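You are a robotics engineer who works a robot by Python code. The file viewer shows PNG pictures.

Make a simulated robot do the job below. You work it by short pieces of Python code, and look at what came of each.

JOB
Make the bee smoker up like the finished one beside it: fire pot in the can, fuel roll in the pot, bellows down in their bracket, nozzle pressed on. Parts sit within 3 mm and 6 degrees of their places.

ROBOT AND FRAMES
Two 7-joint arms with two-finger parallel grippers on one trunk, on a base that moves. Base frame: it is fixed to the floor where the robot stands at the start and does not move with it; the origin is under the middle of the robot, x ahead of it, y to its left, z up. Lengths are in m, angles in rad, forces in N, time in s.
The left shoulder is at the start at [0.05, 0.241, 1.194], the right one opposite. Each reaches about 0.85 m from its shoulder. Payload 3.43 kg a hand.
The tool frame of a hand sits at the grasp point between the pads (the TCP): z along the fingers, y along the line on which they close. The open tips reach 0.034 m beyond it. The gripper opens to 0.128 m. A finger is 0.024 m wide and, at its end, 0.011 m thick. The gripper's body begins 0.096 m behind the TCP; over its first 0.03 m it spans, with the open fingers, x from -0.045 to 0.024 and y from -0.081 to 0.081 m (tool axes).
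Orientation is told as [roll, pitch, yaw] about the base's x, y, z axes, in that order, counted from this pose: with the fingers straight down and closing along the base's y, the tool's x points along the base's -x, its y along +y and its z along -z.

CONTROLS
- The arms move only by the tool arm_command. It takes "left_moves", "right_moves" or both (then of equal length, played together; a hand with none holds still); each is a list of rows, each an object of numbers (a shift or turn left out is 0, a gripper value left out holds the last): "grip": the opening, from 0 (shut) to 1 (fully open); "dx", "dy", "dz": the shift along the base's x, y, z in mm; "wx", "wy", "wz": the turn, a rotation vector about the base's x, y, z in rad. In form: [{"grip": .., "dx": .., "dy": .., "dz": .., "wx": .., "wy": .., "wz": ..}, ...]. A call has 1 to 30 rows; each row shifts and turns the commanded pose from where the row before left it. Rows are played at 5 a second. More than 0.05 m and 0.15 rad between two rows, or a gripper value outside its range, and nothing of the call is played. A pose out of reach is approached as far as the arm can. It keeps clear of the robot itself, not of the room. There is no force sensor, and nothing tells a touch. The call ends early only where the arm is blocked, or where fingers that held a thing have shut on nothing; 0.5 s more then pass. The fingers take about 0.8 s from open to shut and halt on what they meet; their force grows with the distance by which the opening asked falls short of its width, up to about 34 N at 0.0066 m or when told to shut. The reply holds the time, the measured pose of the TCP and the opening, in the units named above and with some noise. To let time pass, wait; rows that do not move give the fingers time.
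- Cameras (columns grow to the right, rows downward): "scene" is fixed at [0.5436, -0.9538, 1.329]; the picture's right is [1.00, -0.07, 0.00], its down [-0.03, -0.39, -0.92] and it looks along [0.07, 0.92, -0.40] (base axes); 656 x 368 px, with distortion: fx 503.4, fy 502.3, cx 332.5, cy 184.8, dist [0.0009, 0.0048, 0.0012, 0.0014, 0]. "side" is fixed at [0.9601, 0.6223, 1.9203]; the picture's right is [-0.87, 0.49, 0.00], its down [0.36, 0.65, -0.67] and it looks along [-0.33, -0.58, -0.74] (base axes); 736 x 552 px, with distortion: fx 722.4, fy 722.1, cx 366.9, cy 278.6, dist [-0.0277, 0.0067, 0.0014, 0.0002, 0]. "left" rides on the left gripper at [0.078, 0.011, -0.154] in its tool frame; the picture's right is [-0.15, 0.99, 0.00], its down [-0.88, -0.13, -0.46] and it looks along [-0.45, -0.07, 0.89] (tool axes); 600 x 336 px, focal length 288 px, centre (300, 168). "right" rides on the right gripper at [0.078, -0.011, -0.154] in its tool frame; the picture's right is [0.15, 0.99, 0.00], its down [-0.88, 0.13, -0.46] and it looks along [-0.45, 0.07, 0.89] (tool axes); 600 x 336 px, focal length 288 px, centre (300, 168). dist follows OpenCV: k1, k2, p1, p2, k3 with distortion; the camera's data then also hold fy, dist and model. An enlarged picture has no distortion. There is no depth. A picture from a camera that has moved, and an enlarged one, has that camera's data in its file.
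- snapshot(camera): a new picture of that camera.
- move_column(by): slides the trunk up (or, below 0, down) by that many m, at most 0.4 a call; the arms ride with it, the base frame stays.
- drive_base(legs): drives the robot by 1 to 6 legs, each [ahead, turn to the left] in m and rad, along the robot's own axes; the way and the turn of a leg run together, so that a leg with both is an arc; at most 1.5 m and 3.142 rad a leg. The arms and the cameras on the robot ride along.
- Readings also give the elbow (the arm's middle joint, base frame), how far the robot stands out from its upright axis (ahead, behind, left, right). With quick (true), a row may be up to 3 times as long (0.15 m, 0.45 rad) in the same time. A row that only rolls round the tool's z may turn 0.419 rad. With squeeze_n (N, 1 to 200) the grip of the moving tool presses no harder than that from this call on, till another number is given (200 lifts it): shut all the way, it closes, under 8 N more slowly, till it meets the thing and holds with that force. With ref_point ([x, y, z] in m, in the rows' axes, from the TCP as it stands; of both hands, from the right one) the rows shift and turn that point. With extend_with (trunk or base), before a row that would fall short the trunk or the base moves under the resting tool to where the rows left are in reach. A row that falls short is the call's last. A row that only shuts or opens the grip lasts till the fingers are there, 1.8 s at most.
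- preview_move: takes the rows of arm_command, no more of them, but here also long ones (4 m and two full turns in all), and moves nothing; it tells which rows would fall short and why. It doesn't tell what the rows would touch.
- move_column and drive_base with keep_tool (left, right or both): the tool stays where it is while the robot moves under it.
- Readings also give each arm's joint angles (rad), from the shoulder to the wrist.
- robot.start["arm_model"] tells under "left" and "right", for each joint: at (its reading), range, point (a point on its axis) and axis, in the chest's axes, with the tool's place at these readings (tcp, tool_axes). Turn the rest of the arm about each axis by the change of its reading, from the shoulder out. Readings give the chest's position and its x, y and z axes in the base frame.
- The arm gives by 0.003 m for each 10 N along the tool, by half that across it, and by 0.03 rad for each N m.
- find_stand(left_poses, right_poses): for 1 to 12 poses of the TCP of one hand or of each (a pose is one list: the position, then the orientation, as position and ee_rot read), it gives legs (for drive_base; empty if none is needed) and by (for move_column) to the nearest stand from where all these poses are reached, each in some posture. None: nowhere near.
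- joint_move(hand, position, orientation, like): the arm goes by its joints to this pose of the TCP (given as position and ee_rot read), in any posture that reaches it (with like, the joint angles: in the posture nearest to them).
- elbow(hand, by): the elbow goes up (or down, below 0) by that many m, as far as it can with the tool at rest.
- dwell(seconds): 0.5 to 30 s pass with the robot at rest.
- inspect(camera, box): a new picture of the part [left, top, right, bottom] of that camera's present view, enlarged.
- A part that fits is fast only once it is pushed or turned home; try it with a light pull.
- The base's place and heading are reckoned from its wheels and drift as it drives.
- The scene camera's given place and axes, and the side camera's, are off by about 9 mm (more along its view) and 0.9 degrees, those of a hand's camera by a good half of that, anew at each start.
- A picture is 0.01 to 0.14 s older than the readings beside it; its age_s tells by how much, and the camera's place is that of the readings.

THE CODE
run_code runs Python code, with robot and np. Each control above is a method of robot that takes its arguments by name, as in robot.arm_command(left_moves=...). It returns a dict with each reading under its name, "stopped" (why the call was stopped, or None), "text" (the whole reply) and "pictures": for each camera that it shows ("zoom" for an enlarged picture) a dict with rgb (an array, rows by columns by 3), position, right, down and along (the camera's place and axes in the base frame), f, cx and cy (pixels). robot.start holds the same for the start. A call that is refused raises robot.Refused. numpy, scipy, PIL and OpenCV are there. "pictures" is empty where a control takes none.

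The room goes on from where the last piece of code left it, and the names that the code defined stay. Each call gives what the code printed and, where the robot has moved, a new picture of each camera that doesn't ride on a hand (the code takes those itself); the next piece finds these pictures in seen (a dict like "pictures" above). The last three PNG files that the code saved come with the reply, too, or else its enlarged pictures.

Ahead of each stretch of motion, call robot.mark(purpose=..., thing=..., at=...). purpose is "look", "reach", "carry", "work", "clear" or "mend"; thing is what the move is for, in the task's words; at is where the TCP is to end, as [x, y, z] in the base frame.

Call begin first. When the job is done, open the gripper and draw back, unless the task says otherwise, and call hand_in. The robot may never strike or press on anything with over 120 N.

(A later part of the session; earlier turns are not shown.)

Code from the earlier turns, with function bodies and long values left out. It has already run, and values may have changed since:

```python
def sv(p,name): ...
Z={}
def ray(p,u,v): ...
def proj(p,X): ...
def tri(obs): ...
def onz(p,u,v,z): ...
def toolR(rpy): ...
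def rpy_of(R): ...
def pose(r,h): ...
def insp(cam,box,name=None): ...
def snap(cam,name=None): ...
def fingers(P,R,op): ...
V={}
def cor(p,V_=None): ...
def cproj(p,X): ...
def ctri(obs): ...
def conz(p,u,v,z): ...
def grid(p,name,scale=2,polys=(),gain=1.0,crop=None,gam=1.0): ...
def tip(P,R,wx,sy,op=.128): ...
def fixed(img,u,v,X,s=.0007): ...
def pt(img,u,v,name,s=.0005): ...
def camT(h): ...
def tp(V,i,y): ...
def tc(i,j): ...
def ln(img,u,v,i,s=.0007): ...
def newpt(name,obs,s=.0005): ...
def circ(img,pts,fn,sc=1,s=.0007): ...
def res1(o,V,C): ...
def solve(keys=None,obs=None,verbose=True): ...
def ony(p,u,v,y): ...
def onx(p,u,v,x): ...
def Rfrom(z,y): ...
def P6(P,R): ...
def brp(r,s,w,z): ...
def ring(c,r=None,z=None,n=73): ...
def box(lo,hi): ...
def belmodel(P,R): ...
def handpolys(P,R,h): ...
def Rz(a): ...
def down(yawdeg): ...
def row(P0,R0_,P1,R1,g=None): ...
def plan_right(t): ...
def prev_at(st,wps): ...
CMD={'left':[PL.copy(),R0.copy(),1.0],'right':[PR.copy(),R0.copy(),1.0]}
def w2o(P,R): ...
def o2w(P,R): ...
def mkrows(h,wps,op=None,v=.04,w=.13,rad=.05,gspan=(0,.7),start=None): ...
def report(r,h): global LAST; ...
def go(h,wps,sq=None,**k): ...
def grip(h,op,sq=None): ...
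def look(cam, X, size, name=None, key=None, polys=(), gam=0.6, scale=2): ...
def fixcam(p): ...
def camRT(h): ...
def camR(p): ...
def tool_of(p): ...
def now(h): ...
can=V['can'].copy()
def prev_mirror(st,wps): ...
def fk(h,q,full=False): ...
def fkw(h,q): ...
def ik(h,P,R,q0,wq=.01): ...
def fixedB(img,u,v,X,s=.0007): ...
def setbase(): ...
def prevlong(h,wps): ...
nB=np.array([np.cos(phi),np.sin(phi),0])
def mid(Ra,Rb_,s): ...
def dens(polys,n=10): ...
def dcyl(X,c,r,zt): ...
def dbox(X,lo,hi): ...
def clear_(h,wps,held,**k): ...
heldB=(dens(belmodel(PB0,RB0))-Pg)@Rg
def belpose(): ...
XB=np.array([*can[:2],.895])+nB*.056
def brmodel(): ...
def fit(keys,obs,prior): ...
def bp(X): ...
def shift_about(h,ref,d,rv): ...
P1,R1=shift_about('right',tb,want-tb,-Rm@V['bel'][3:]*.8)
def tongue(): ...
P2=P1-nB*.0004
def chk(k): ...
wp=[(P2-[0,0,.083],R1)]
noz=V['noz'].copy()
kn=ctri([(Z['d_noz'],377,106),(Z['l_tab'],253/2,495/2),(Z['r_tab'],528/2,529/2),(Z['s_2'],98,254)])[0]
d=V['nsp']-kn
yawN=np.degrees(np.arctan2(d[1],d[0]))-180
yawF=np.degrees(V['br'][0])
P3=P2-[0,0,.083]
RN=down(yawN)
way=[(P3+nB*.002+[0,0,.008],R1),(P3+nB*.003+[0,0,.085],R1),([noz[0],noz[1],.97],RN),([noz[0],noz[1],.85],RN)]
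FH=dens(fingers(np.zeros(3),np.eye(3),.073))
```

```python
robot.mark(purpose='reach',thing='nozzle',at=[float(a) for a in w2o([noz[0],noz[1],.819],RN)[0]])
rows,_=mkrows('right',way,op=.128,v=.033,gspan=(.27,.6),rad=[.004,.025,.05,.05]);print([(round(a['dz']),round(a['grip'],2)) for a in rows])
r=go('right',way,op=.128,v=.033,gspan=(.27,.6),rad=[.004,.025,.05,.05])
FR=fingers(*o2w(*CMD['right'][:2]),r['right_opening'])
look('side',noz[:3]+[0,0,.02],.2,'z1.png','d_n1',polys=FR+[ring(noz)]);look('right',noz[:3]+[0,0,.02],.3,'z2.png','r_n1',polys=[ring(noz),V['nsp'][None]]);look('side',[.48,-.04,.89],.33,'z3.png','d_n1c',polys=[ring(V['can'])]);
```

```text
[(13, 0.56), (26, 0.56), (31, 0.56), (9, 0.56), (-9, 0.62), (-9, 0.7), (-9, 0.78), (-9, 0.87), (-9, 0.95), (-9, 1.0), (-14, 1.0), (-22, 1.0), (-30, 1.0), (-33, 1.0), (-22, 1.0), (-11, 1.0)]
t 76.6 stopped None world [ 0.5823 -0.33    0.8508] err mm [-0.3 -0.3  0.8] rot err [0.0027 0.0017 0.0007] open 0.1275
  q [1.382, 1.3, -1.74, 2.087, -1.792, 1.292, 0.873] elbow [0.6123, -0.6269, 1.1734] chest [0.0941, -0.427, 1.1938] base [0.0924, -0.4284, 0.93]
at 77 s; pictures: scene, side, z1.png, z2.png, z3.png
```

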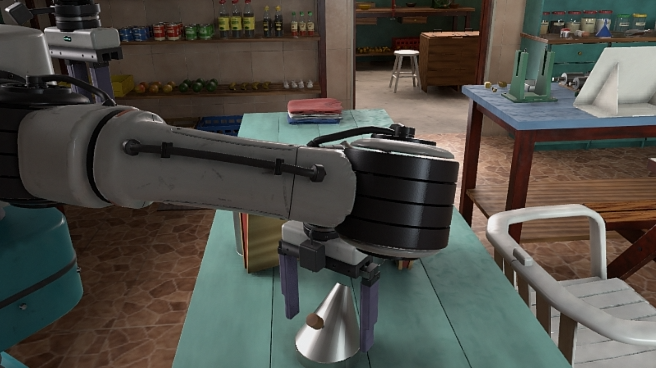

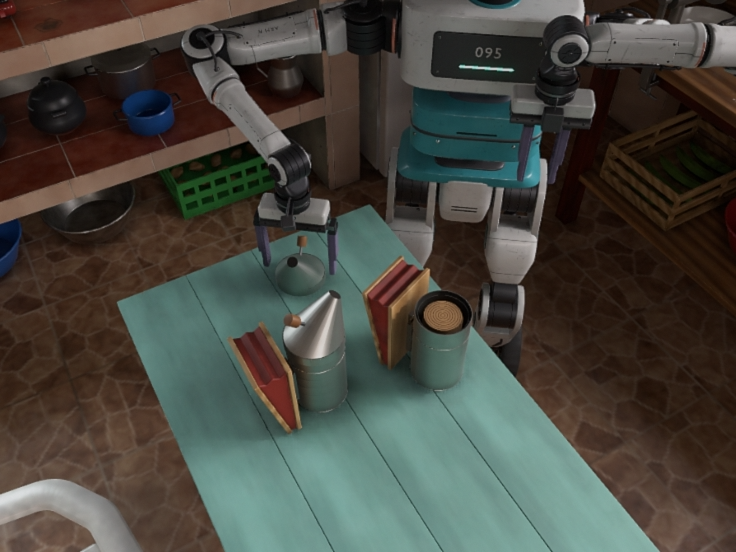

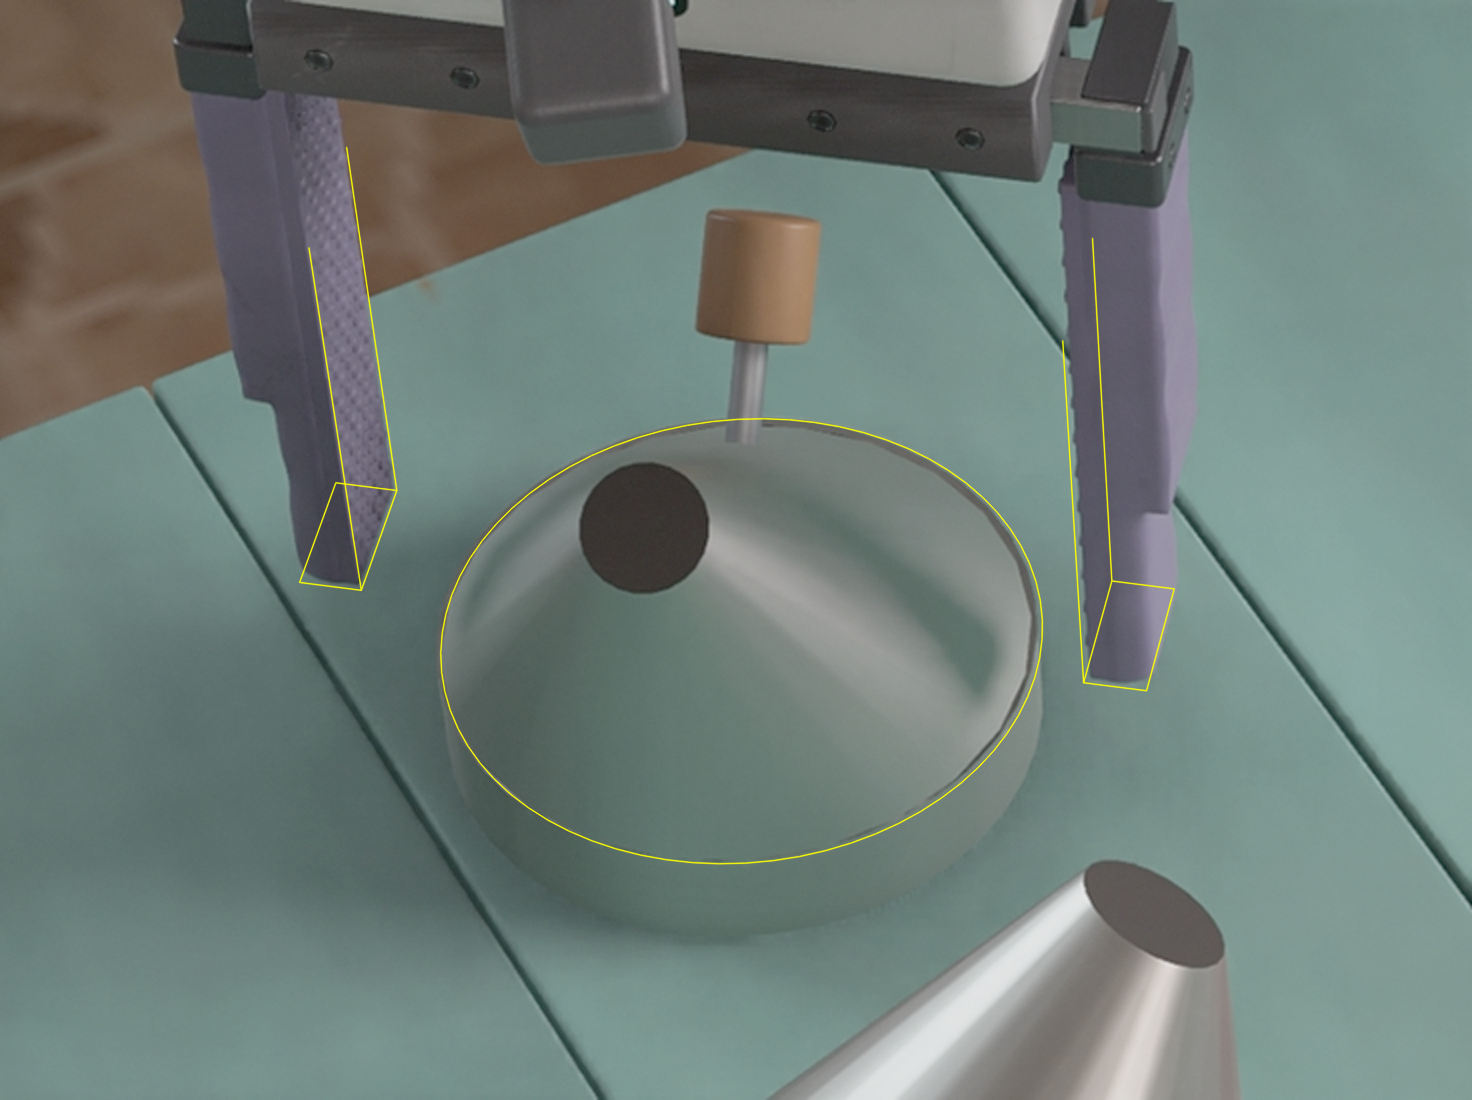

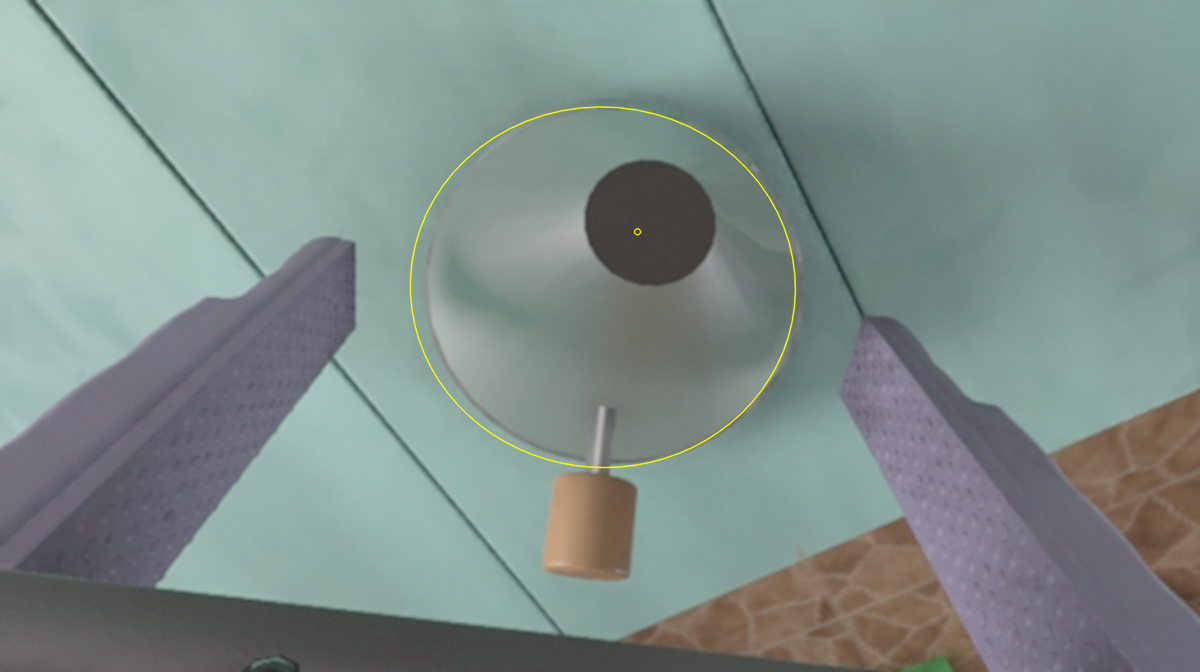

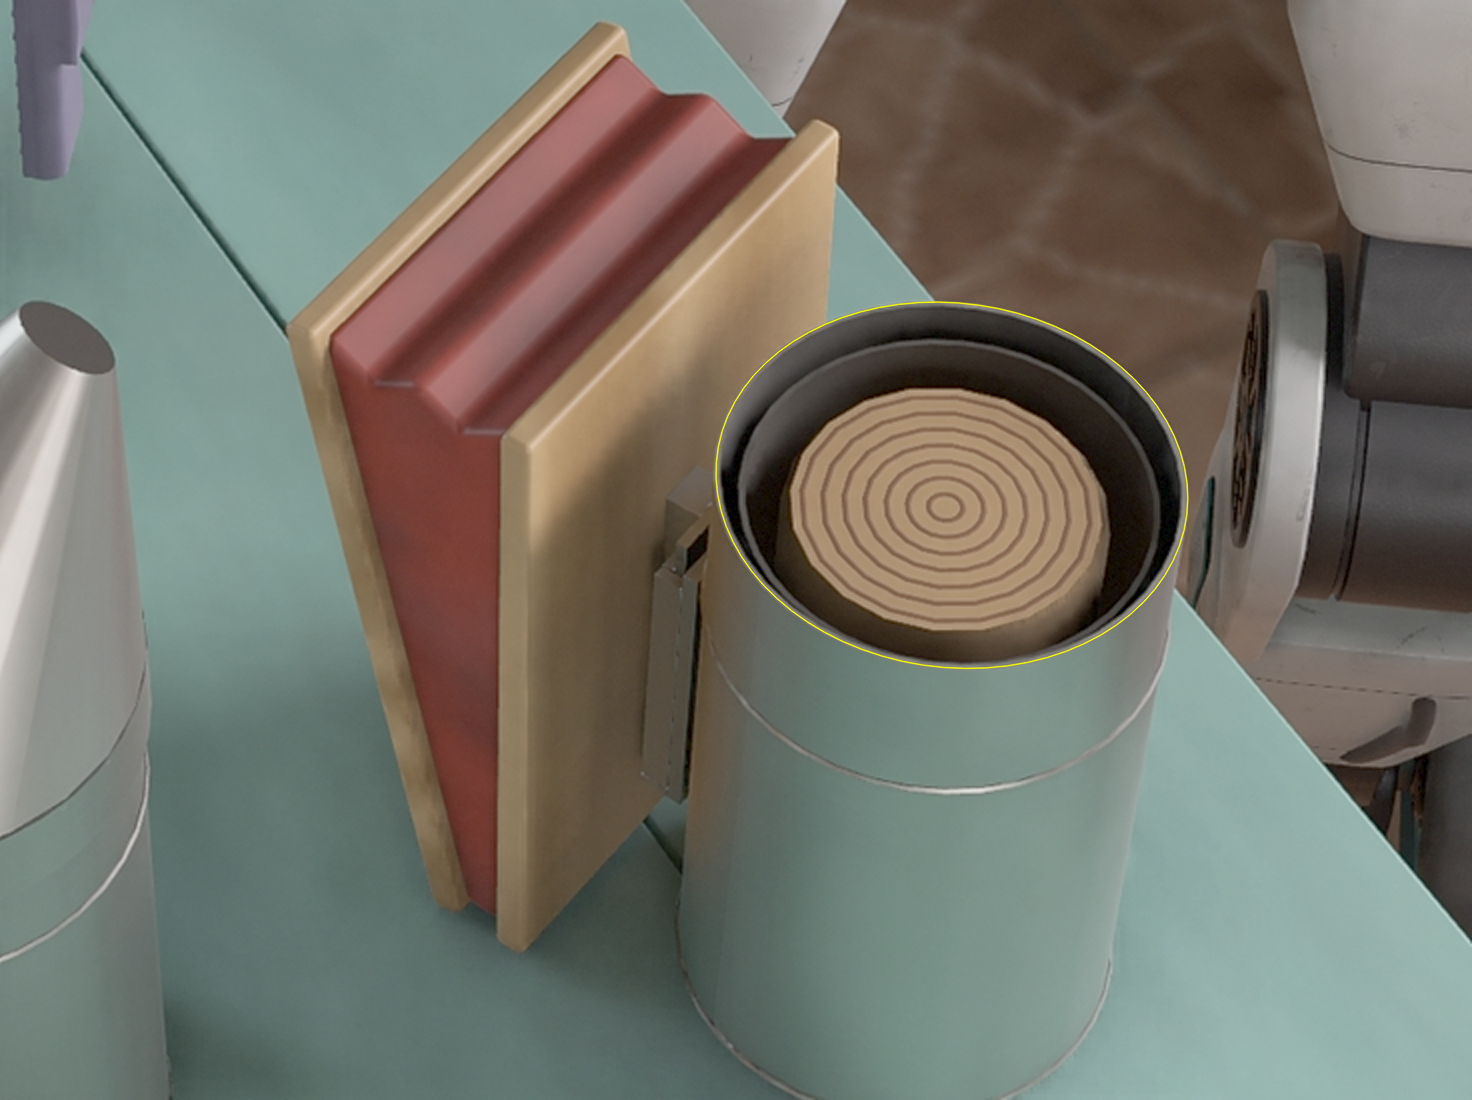

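```python
r=go('right',[([noz[0]+.0005,noz[1]+.0003,.819],RN)],op=.118,v=.02,gspan=(.4,1))
r=grip('right',0,sq=200)
assert .098<r['right_opening']<.109
Z['r_n2']=snap('right')
RF=down(yawF);can=V['can'].copy()
carry=[([noz[0],noz[1],.90],RN),([.555,-.26,1.045],mid(RN,RF,.4)),([can[0]+.0005,can[1],1.045],RF),([can[0]+.0005,can[1]+.0003,.994],RF)]
heldN=ring([0,0,.038,.0523])
rows,_=mkrows('right',carry,v=.035);Pq=CMD['right'][0]+np.cumsum([[a['dx'],a['dy'],a['dz']] for a in rows],0)/1000;print(Pq)
print(clear_('right',carry,heldN,v=.035).min(0))
robot.mark(purpose='carry',thing='nozzle',at=[float(a) for a in w2o([can[0],can[1],.97],RF)[0]])
r=go('right',carry,v=.035)
nc=np.array([can[0],can[1],.803+.175,.0523]);pl=[ring(nc),ring(nc,z=.7812+.175),ring(can)]
look('side',nc[:3]+[0,0,.01],.2,'z1.png','d_n3',polys=pl);look('scene',nc[:3]+[0,0,.025],.26,'z2.png','s_n3',polys=pl);
p=look('left',nc[:3]-[0,0,.04],.35,None,'l_n3')
for j in('position','right','down','along','cam'):p[j]=Z['l_b5'][j]
grid(p,'z3.png',gam=.6,polys=pl)
```

```text
t 77.9 stopped None world [ 0.5825 -0.3292  0.8192] err mm [-0.6  0.2  0.2] rot err [-0.0024  0.0033  0.0047] open 0.1174
  q [1.318, 1.267, -1.766, 2.039, -1.847, 1.22, 0.873] elbow [0.6124, -0.6179, 1.162] chest [0.0941, -0.427, 1.1938] base [0.0924, -0.4284, 0.93]
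t 79.0 stopped None world [ 0.5825 -0.3292  0.8193] err mm [-0.6  0.2  0.3] rot err [-0.0017  0.0027  0.0037] open 0.1067
  q [1.318, 1.267, -1.766, 2.04, -1.848, 1.22, 0.876] elbow [0.6124, -0.6179, 1.162] chest [0.0941, -0.427, 1.1938] base [0.0924, -0.4284, 0.93]
[[ 0.5806 -0.3405  0.831 ]
 [ 0.5804 -0.3406  0.8577]
 [ 0.5792 -0.3378  0.8904]
 [ 0.5757 -0.3291  0.9215]
 [ 0.5704 -0.3153  0.9513]
 [ 0.565  -0.301   0.9809]
 [ 0.5593 -0.2863  1.0099]
 [ 0.5522 -0.2669  1.0308]
 [ 0.5432 -0.2418  1.0418]
 [ 0.5324 -0.2114  1.0437]
 [ 0.5213 -0.1799  1.0437]
 [ 0.5103 -0.1484  1.0437]
 [ 0.4992 -0.1169  1.0437]
 [ 0.4881 -0.0854  1.0437]
 [ 0.477  -0.0539  1.0437]
 [ 0.4662 -0.0233  1.0427]
 [ 0.4608 -0.008   1.0254]
 [ 0.4606 -0.0073  1.0038]
 [ 0.4606 -0.0073  0.9927]]
[ 0.0134  0.0742  0.1585 -0.0068  0.0053]
t 83.2 stopped None world [0.4581 0.0032 0.9952] err mm [-1.1  0.8  1.2] rot err [ 0.0022 -0.0002 -0.0014] open 0.1067
  q [1.634, 0.157, -1.559, 1.084, -1.527, 1.618, -0.105] elbow [0.5265, -0.2995, 1.2156] chest [0.0941, -0.4269, 1.1946] base [0.0924, -0.4284, 0.93]
at 83 s; pictures: scene, side, z1.png, z2.png, z3.png
```

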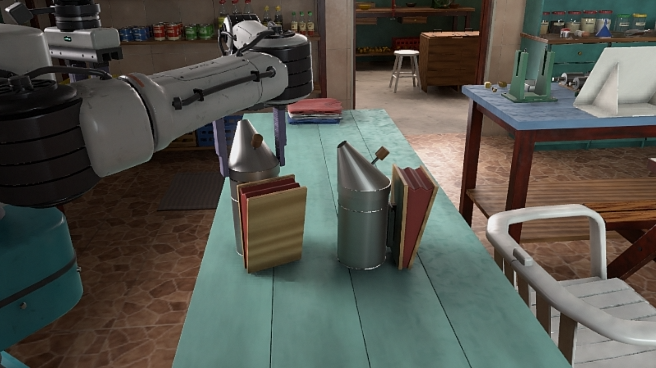

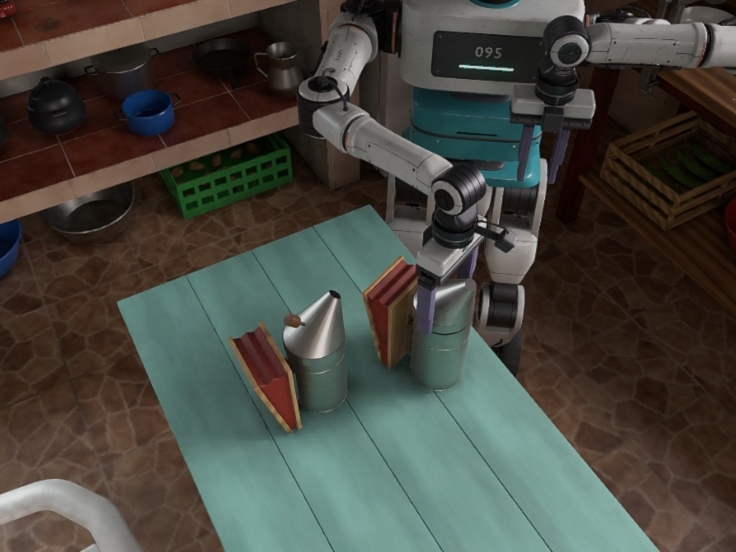

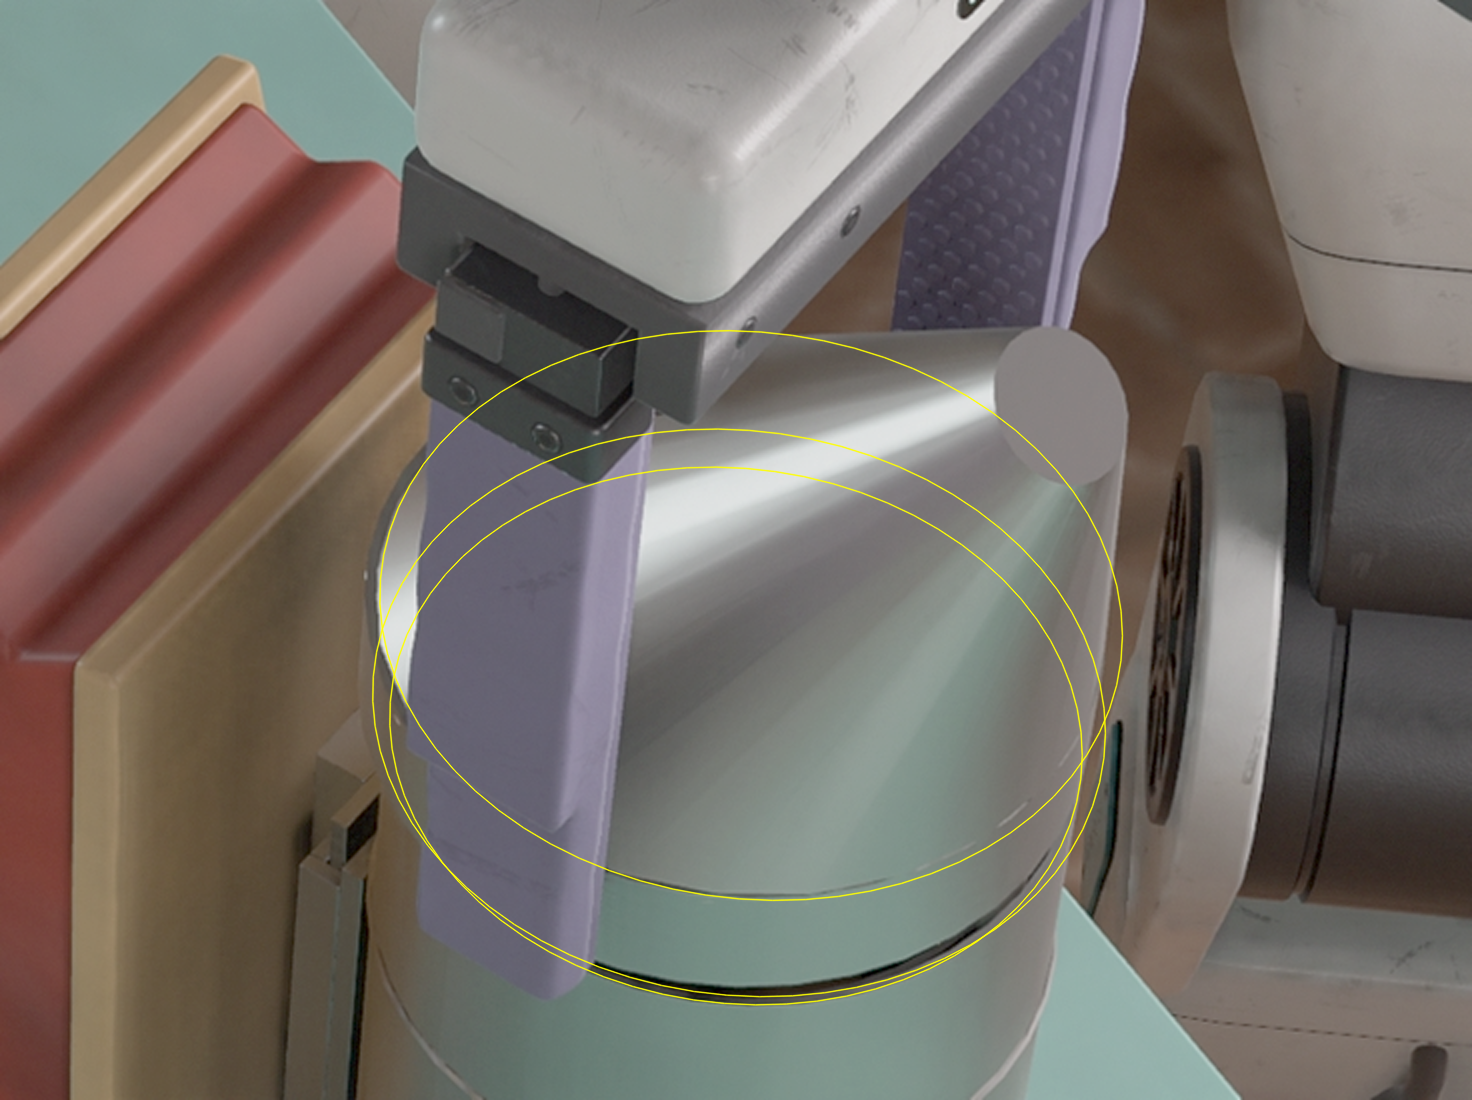

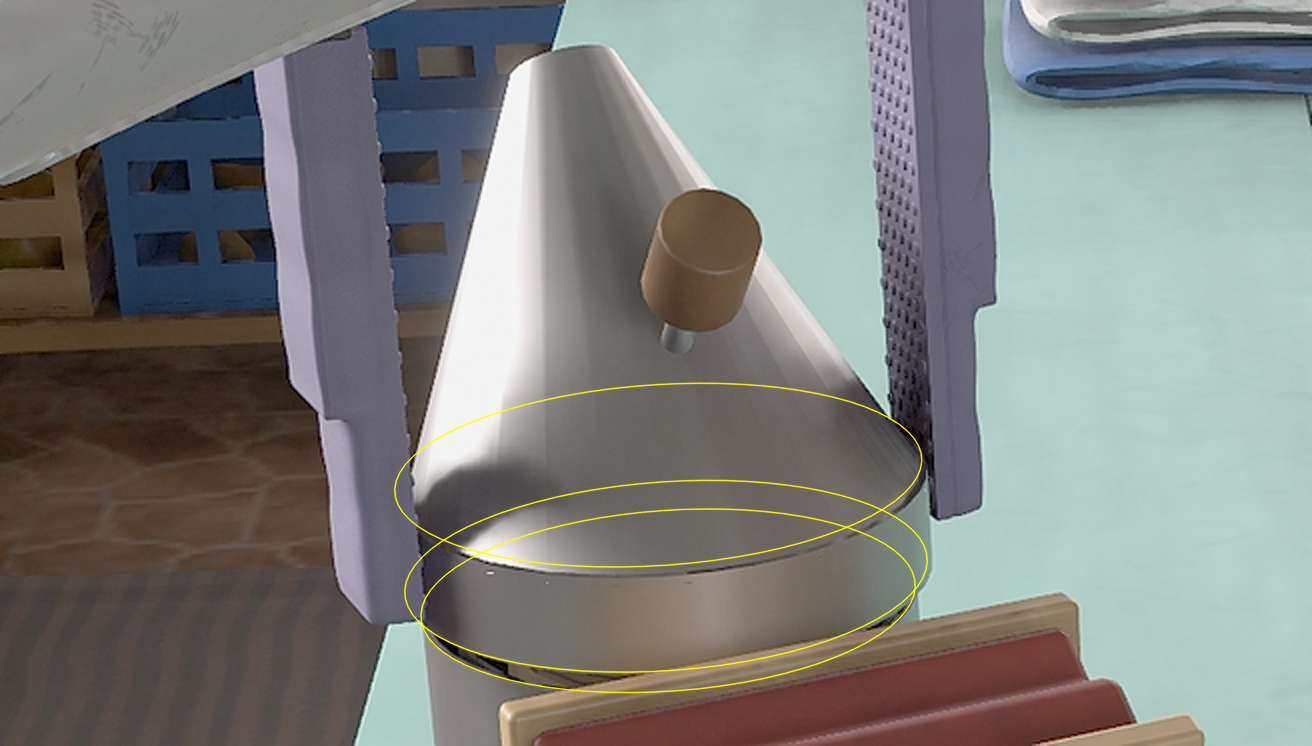

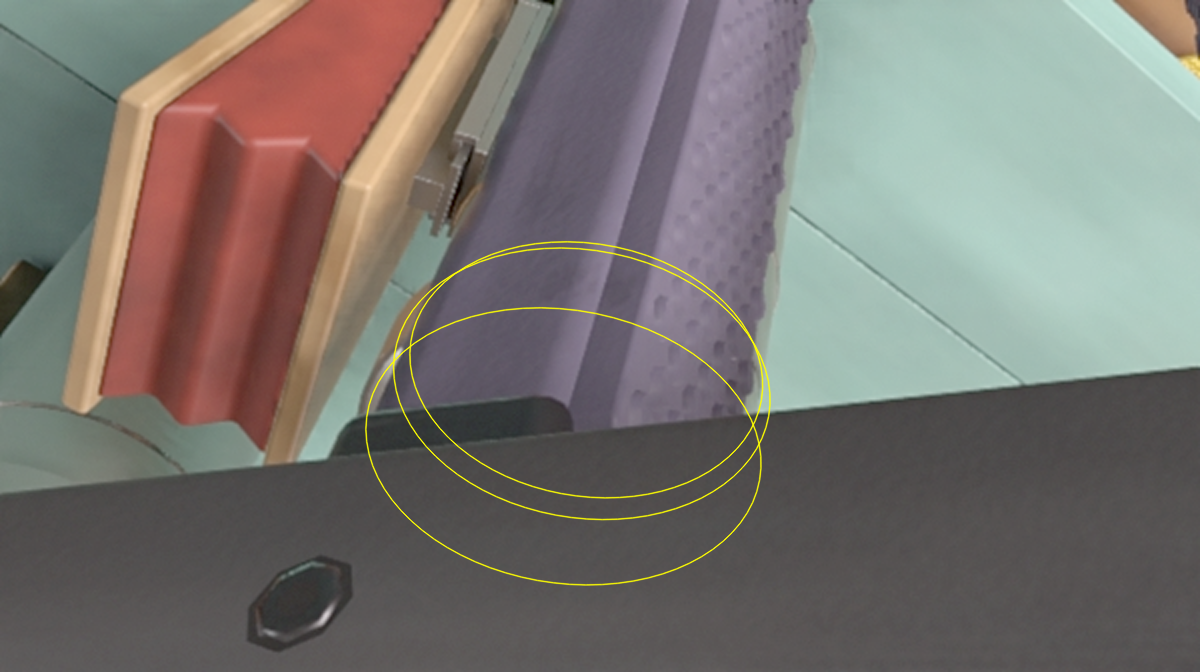

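```python
look('side',nc[:3]+[0,0,0],.1,'z1.png','d_n4');look('scene',nc[:3]+[0,0,.01],.1,'z2.png','s_n4');look('right',nc[:3],.2,'z3.png','r_n4');
```

```text
at 83 s; pictures: z1.png, z2.png, z3.png
```

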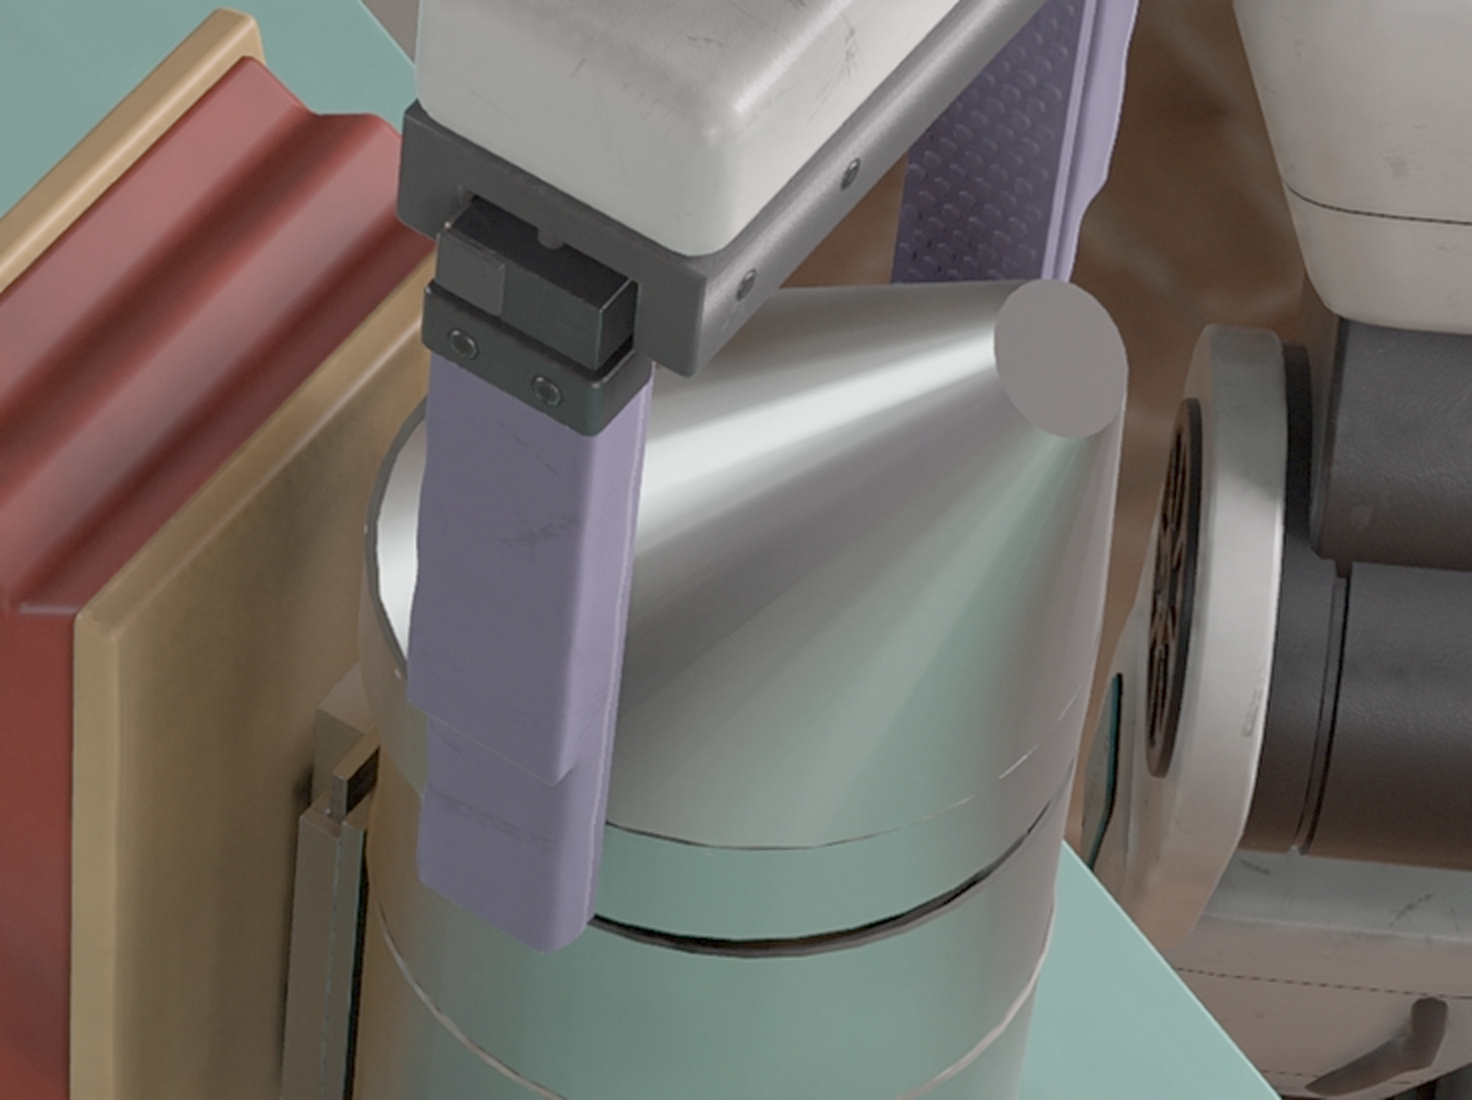

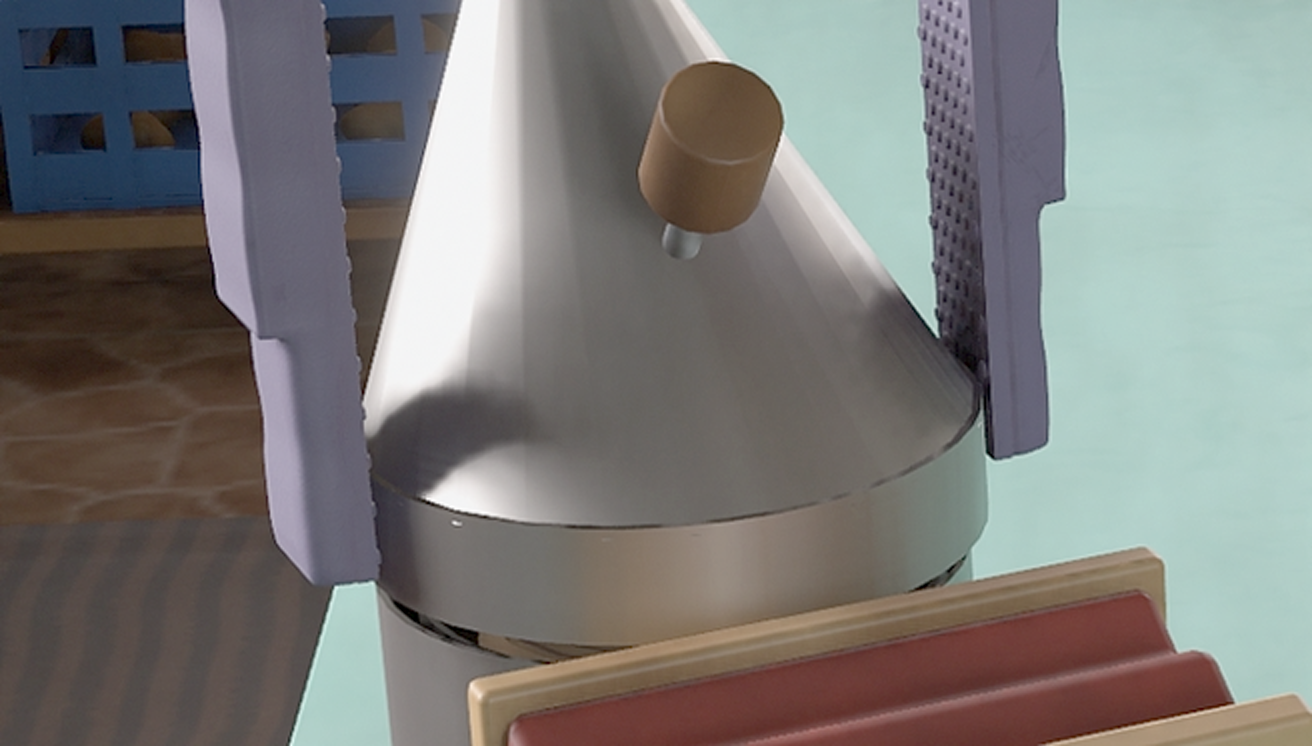

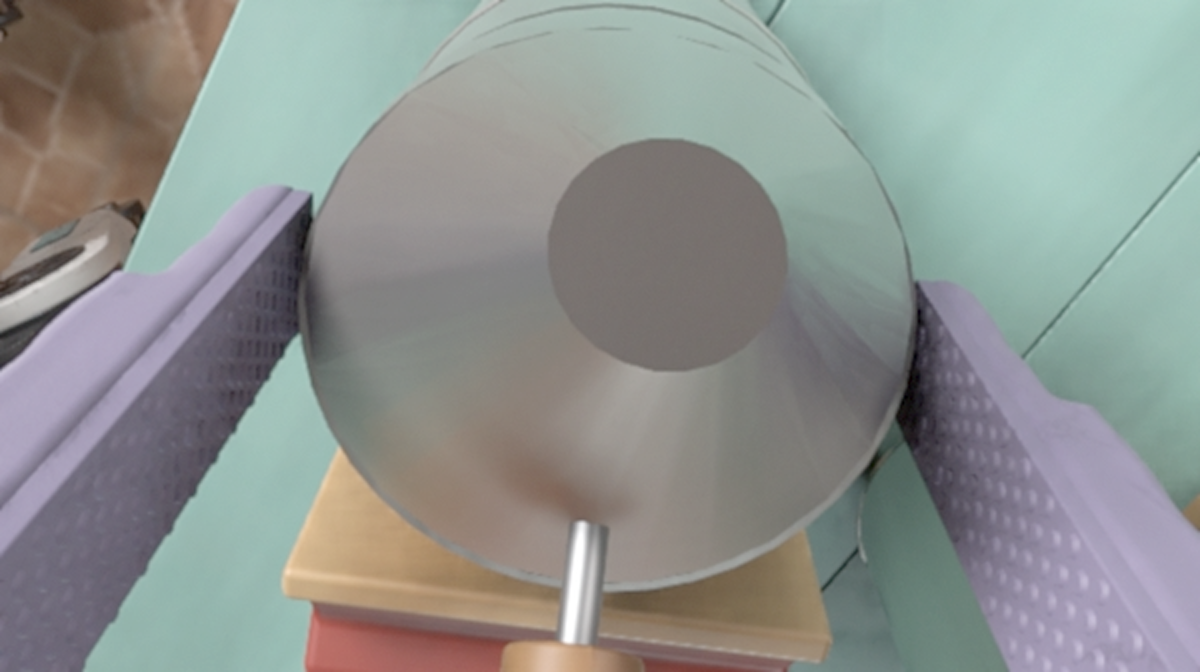

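```python
V['nh']=np.array([can[0],can[1],.978,.052,.956]);V['can2']=V['can'].copy()
top=lambda V:V['nh'][:4];bot=lambda V:V['nh'][[0,1,4,3]];c2=lambda V:V['can2']
def cc(img,pts,fn,kind='c',s=.0003): return [(kind,img,u/2,v/2,fn,s) for u,v in pts]
O4=cc('d_n4',[(366,540),(422,402),(608,827),(780,851),(970,799),(1030,755)],top)+cc('d_n4',[(595,913),(750,942),(900,917),(1000,862),(1048,804)],bot)+cc('d_n4',[(360,640),(1103,620)],top,'v')
O4+=cc('s_n4',[(440,511),(600,529),(830,500),(950,448),(981,395)],top)+cc('s_n4',[(385,596),(478,631),(600,645),(915,587),(965,555),(989,512)],bot)
O4+=cc('d_n4',[(592,928),(770,959),(950,912)],c2)+cc('s_n4',[(450,642)],c2)+cc('s_n4',[(378,600),(972,560),(390,740)],c2,'v')+cc('d_n4',[(1062,845),(365,880)],c2,'v')
O4+=cc('d_n1c',[(716,470),(1187,500),(940,303),(965,667)],c2)
fit(['nh','can2'],O4,[])
print(V['can'],V['fin'])
sp=conz(Z['d_n4'],1061/2,358/2,V['nh'][2]+V['nsp'][2]-V['noz'][2]);d=sp-V['nh'][:3];print(d,np.hypot(*d[:2]),np.degrees(np.arctan2(d[1],d[0]))-180,yawF, V['nsp']-V['noz'][:3],V['fsp']-V['fin'][:3])
look('scene',V['fin'][:3]+[0,0,.02],.3,'z1.png','s_f2',polys=[ring(V['fin'])]);
```

```text
nh [0.4597 0.     0.9765 0.0523 0.9564] +- [0.0001 0.0001 0.0002 0.0001 0.0002]
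can2 [0.4592 0.0021 0.9509 0.0498] +- [0.0001 0.0002 0.0002 0.0001]
[('d_n4', [0.1]), ('d_n4', [-0.1]), ('d_n4', [0.1]), ('d_n4', [-0.0]), ('d_n4', [-0.1]), ('d_n4', [-0.1]), ('d_n4', [-0.2]), ('d_n4', [0.2]), ('d_n4', [0.2]), ('d_n4', [0.3]), ('d_n4', [-0.3]), ('d_n4', [-0.1]), ('d_n4', [-0.2]), ('s_n4', [0.4]), ('s_n4', [0.0]), ('s_n4', [-0.3]), ('s_n4', [-0.1]), ('s_n4', [0.0]), ('s_n4', [0.3]), ('s_n4', [-0.1]), ('s_n4', [-0.1]), ('s_n4', [-0.2]), ('s_n4', [-0.0]), ('s_n4', [0.3]), ('d_n4', [0.1]), ('d_n4', [0.1]), ('d_n4', [0.1]), ('s_n4', [-0.0]), ('s_n4', [-0.1]), ('s_n4', [-0.0]), ('s_n4', [0.1]), ('d_n4', [0.2]), ('d_n4', [0.7]), ('d_n1c', [-0.5]), ('d_n1c', [-0.0]), ('d_n1c', [-0.3]), ('d_n1c', [-0.5])]
[0.4588 0.0021 0.9508 0.0496] [ 0.6754 -0.0625  0.9541  0.0517]
[-0.0184  0.0403  0.0733] 0.044297478625931266 -65.47893683914779 -66.87651320657952 [0.0279 0.0333 0.0733] [-0.044  -0.0004  0.0762]
at 83 s; pictures: z1.png
```

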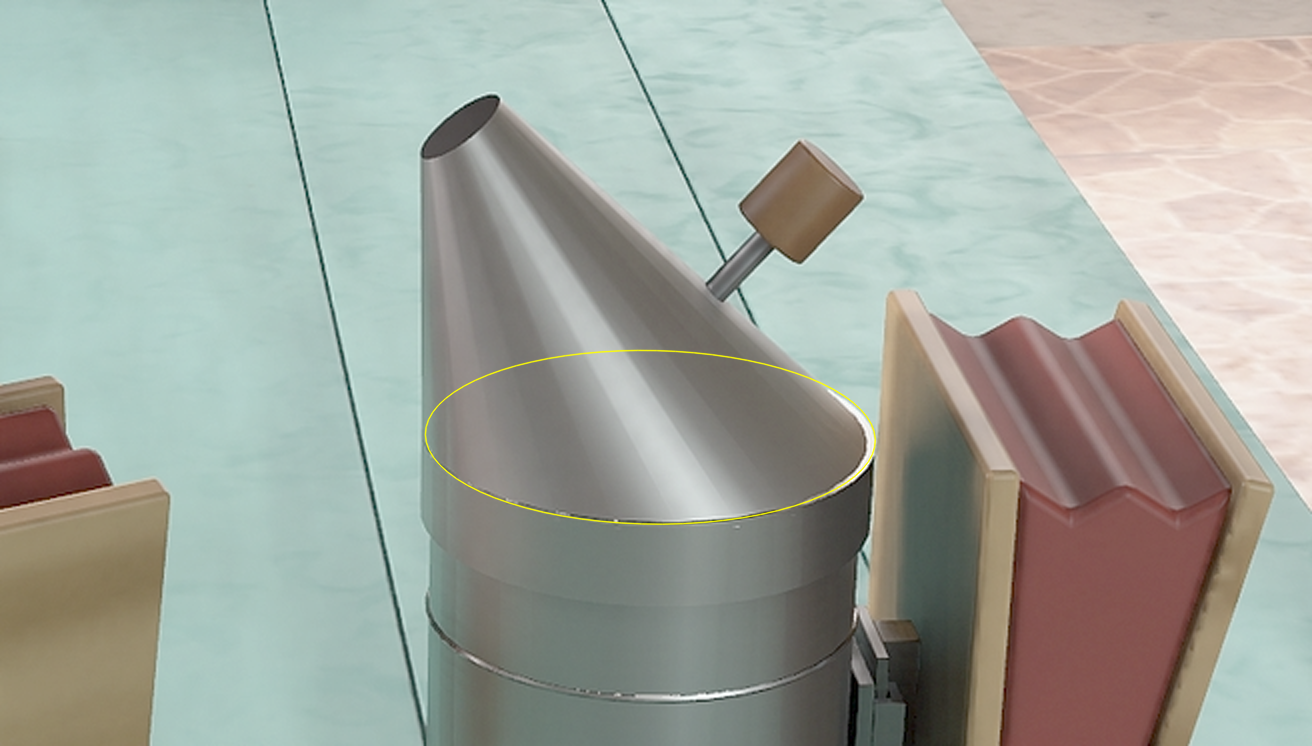

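```python
Pn=o2w(*CMD['right'][:2])[0]+[-.0006,.0021,0]
robot.mark(purpose='work',thing='nozzle',at=[float(a) for a in w2o([Pn[0],Pn[1],.971],RF)[0]])
r=go('right',[(Pn-[0,0,.002],RF),([Pn[0],Pn[1],.971],RF)],v=.004,rad=.001)
def nchk(k):
    c=np.array([.4591,.0021,.9552,.0523]);spF=np.array([.4591,.0021,V['fsp'][2]])-nB*.0445
    pl=[ring(c),ring(c,z=.9352),spF[None]]
    look('side',nc[:3],.1,'z1.png','d_'+k,polys=pl);look('scene',nc[:3]+[0,0,.01],.1,'z2.png','s_'+k,polys=pl)
nchk('n5')
```

```text
t 85.2 stopped None world [0.4572 0.0044 0.9719] err mm [-1.5 -0.   0.9] rot err [ 0.0015  0.0017 -0.0014] open 0.1067
  q [1.599, 0.15, -1.576, 1.077, -1.546, 1.581, -0.105] elbow [0.5236, -0.2978, 1.2042] chest [0.0942, -0.4269, 1.1946] base [0.0924, -0.4284, 0.93]
at 85 s; pictures: scene, side, z1.png, z2.png
```

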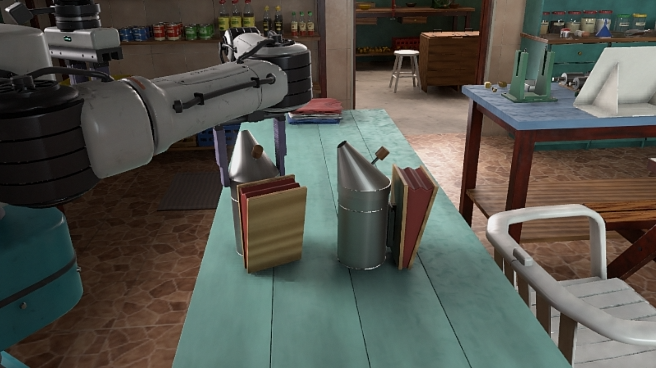

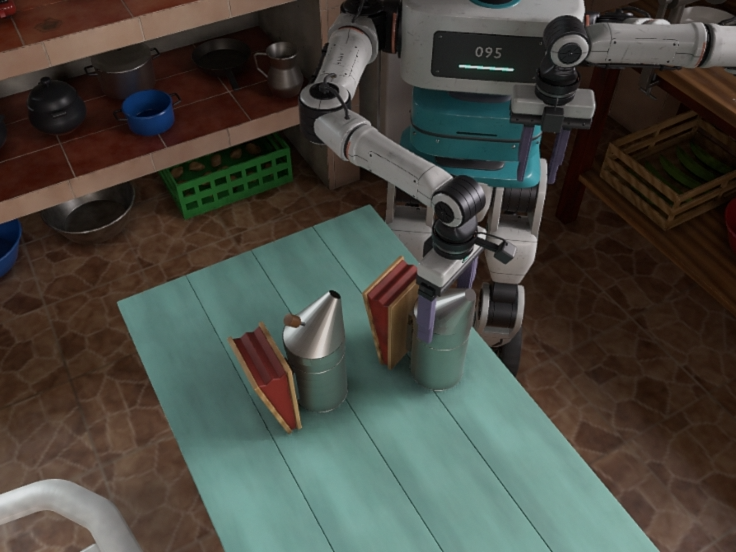

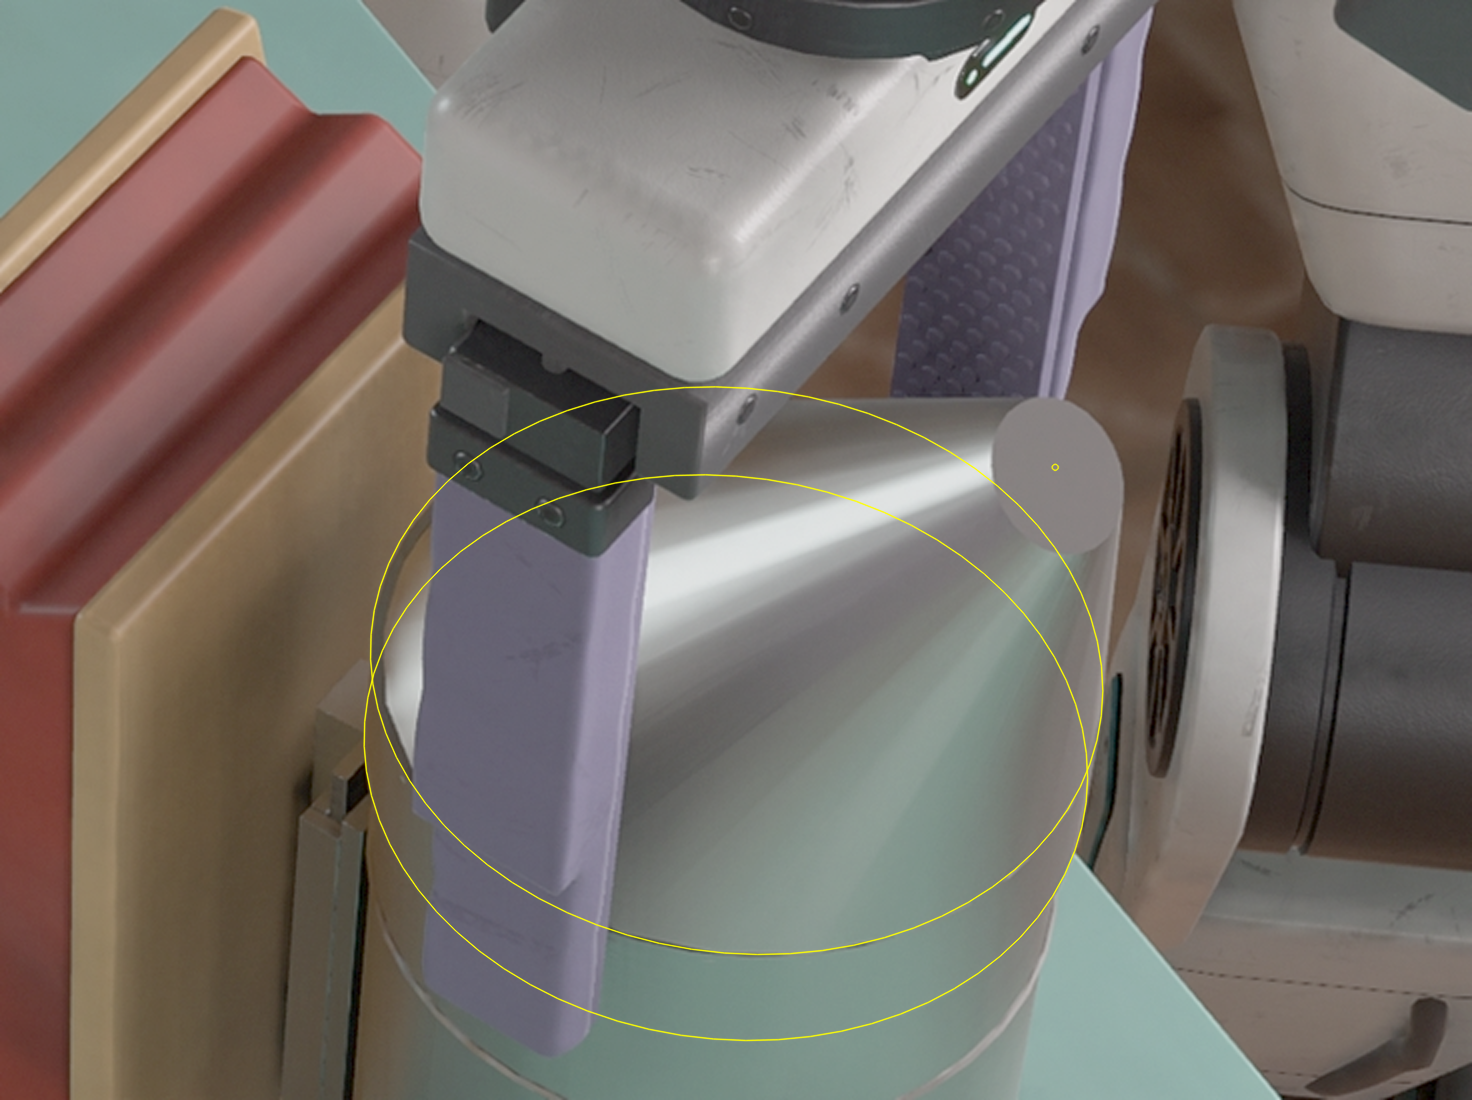

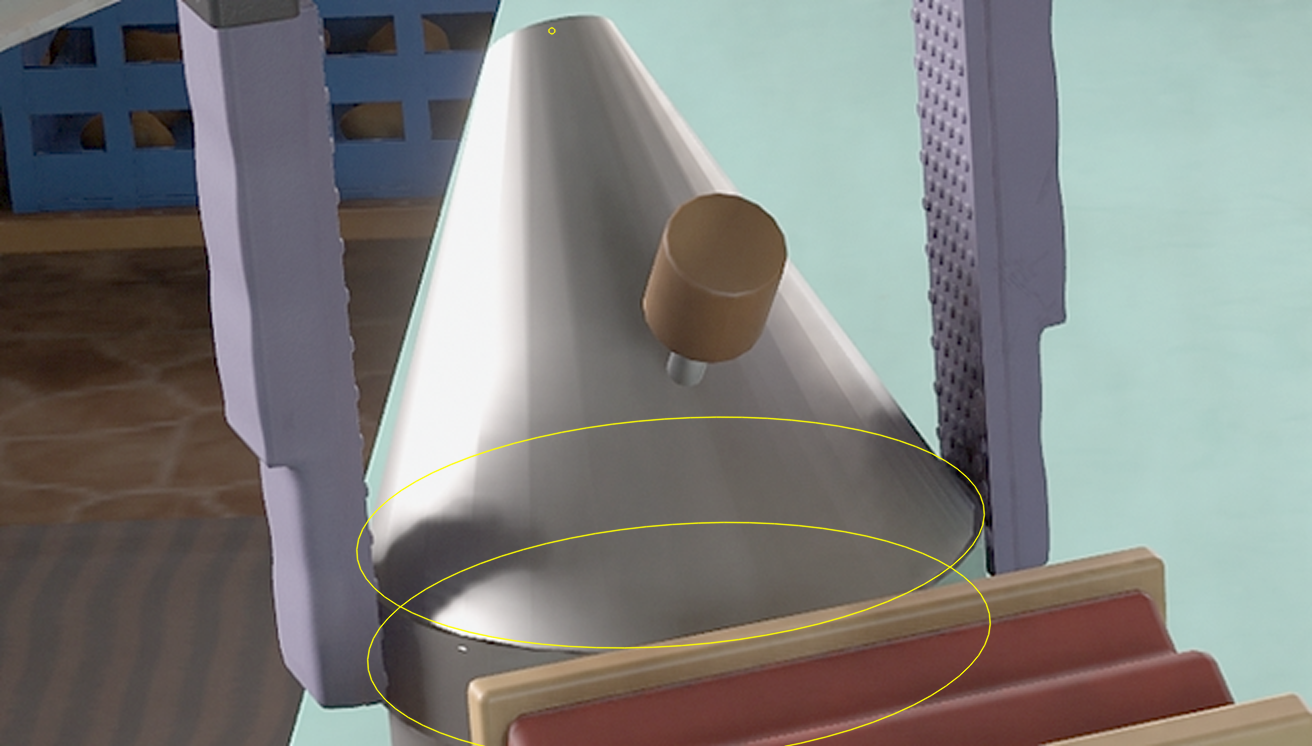

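```python
r=go('right',[([Pn[0],Pn[1],.962],RF)],v=.003)
nchk('n6')
```

```text
t 86.4 stopped None world [0.4587 0.0041 0.9715] err mm [ 0.  -0.4  9.5] rot err [ 0.0055  0.0023 -0.0024] open 0.1067
  q [1.593, 0.154, -1.576, 1.075, -1.548, 1.574, -0.108] elbow [0.5241, -0.3008, 1.1991] chest [0.0936, -0.4278, 1.1951] base [0.0924, -0.4284, 0.93]
at 86 s; pictures: scene, side, z1.png, z2.png
```

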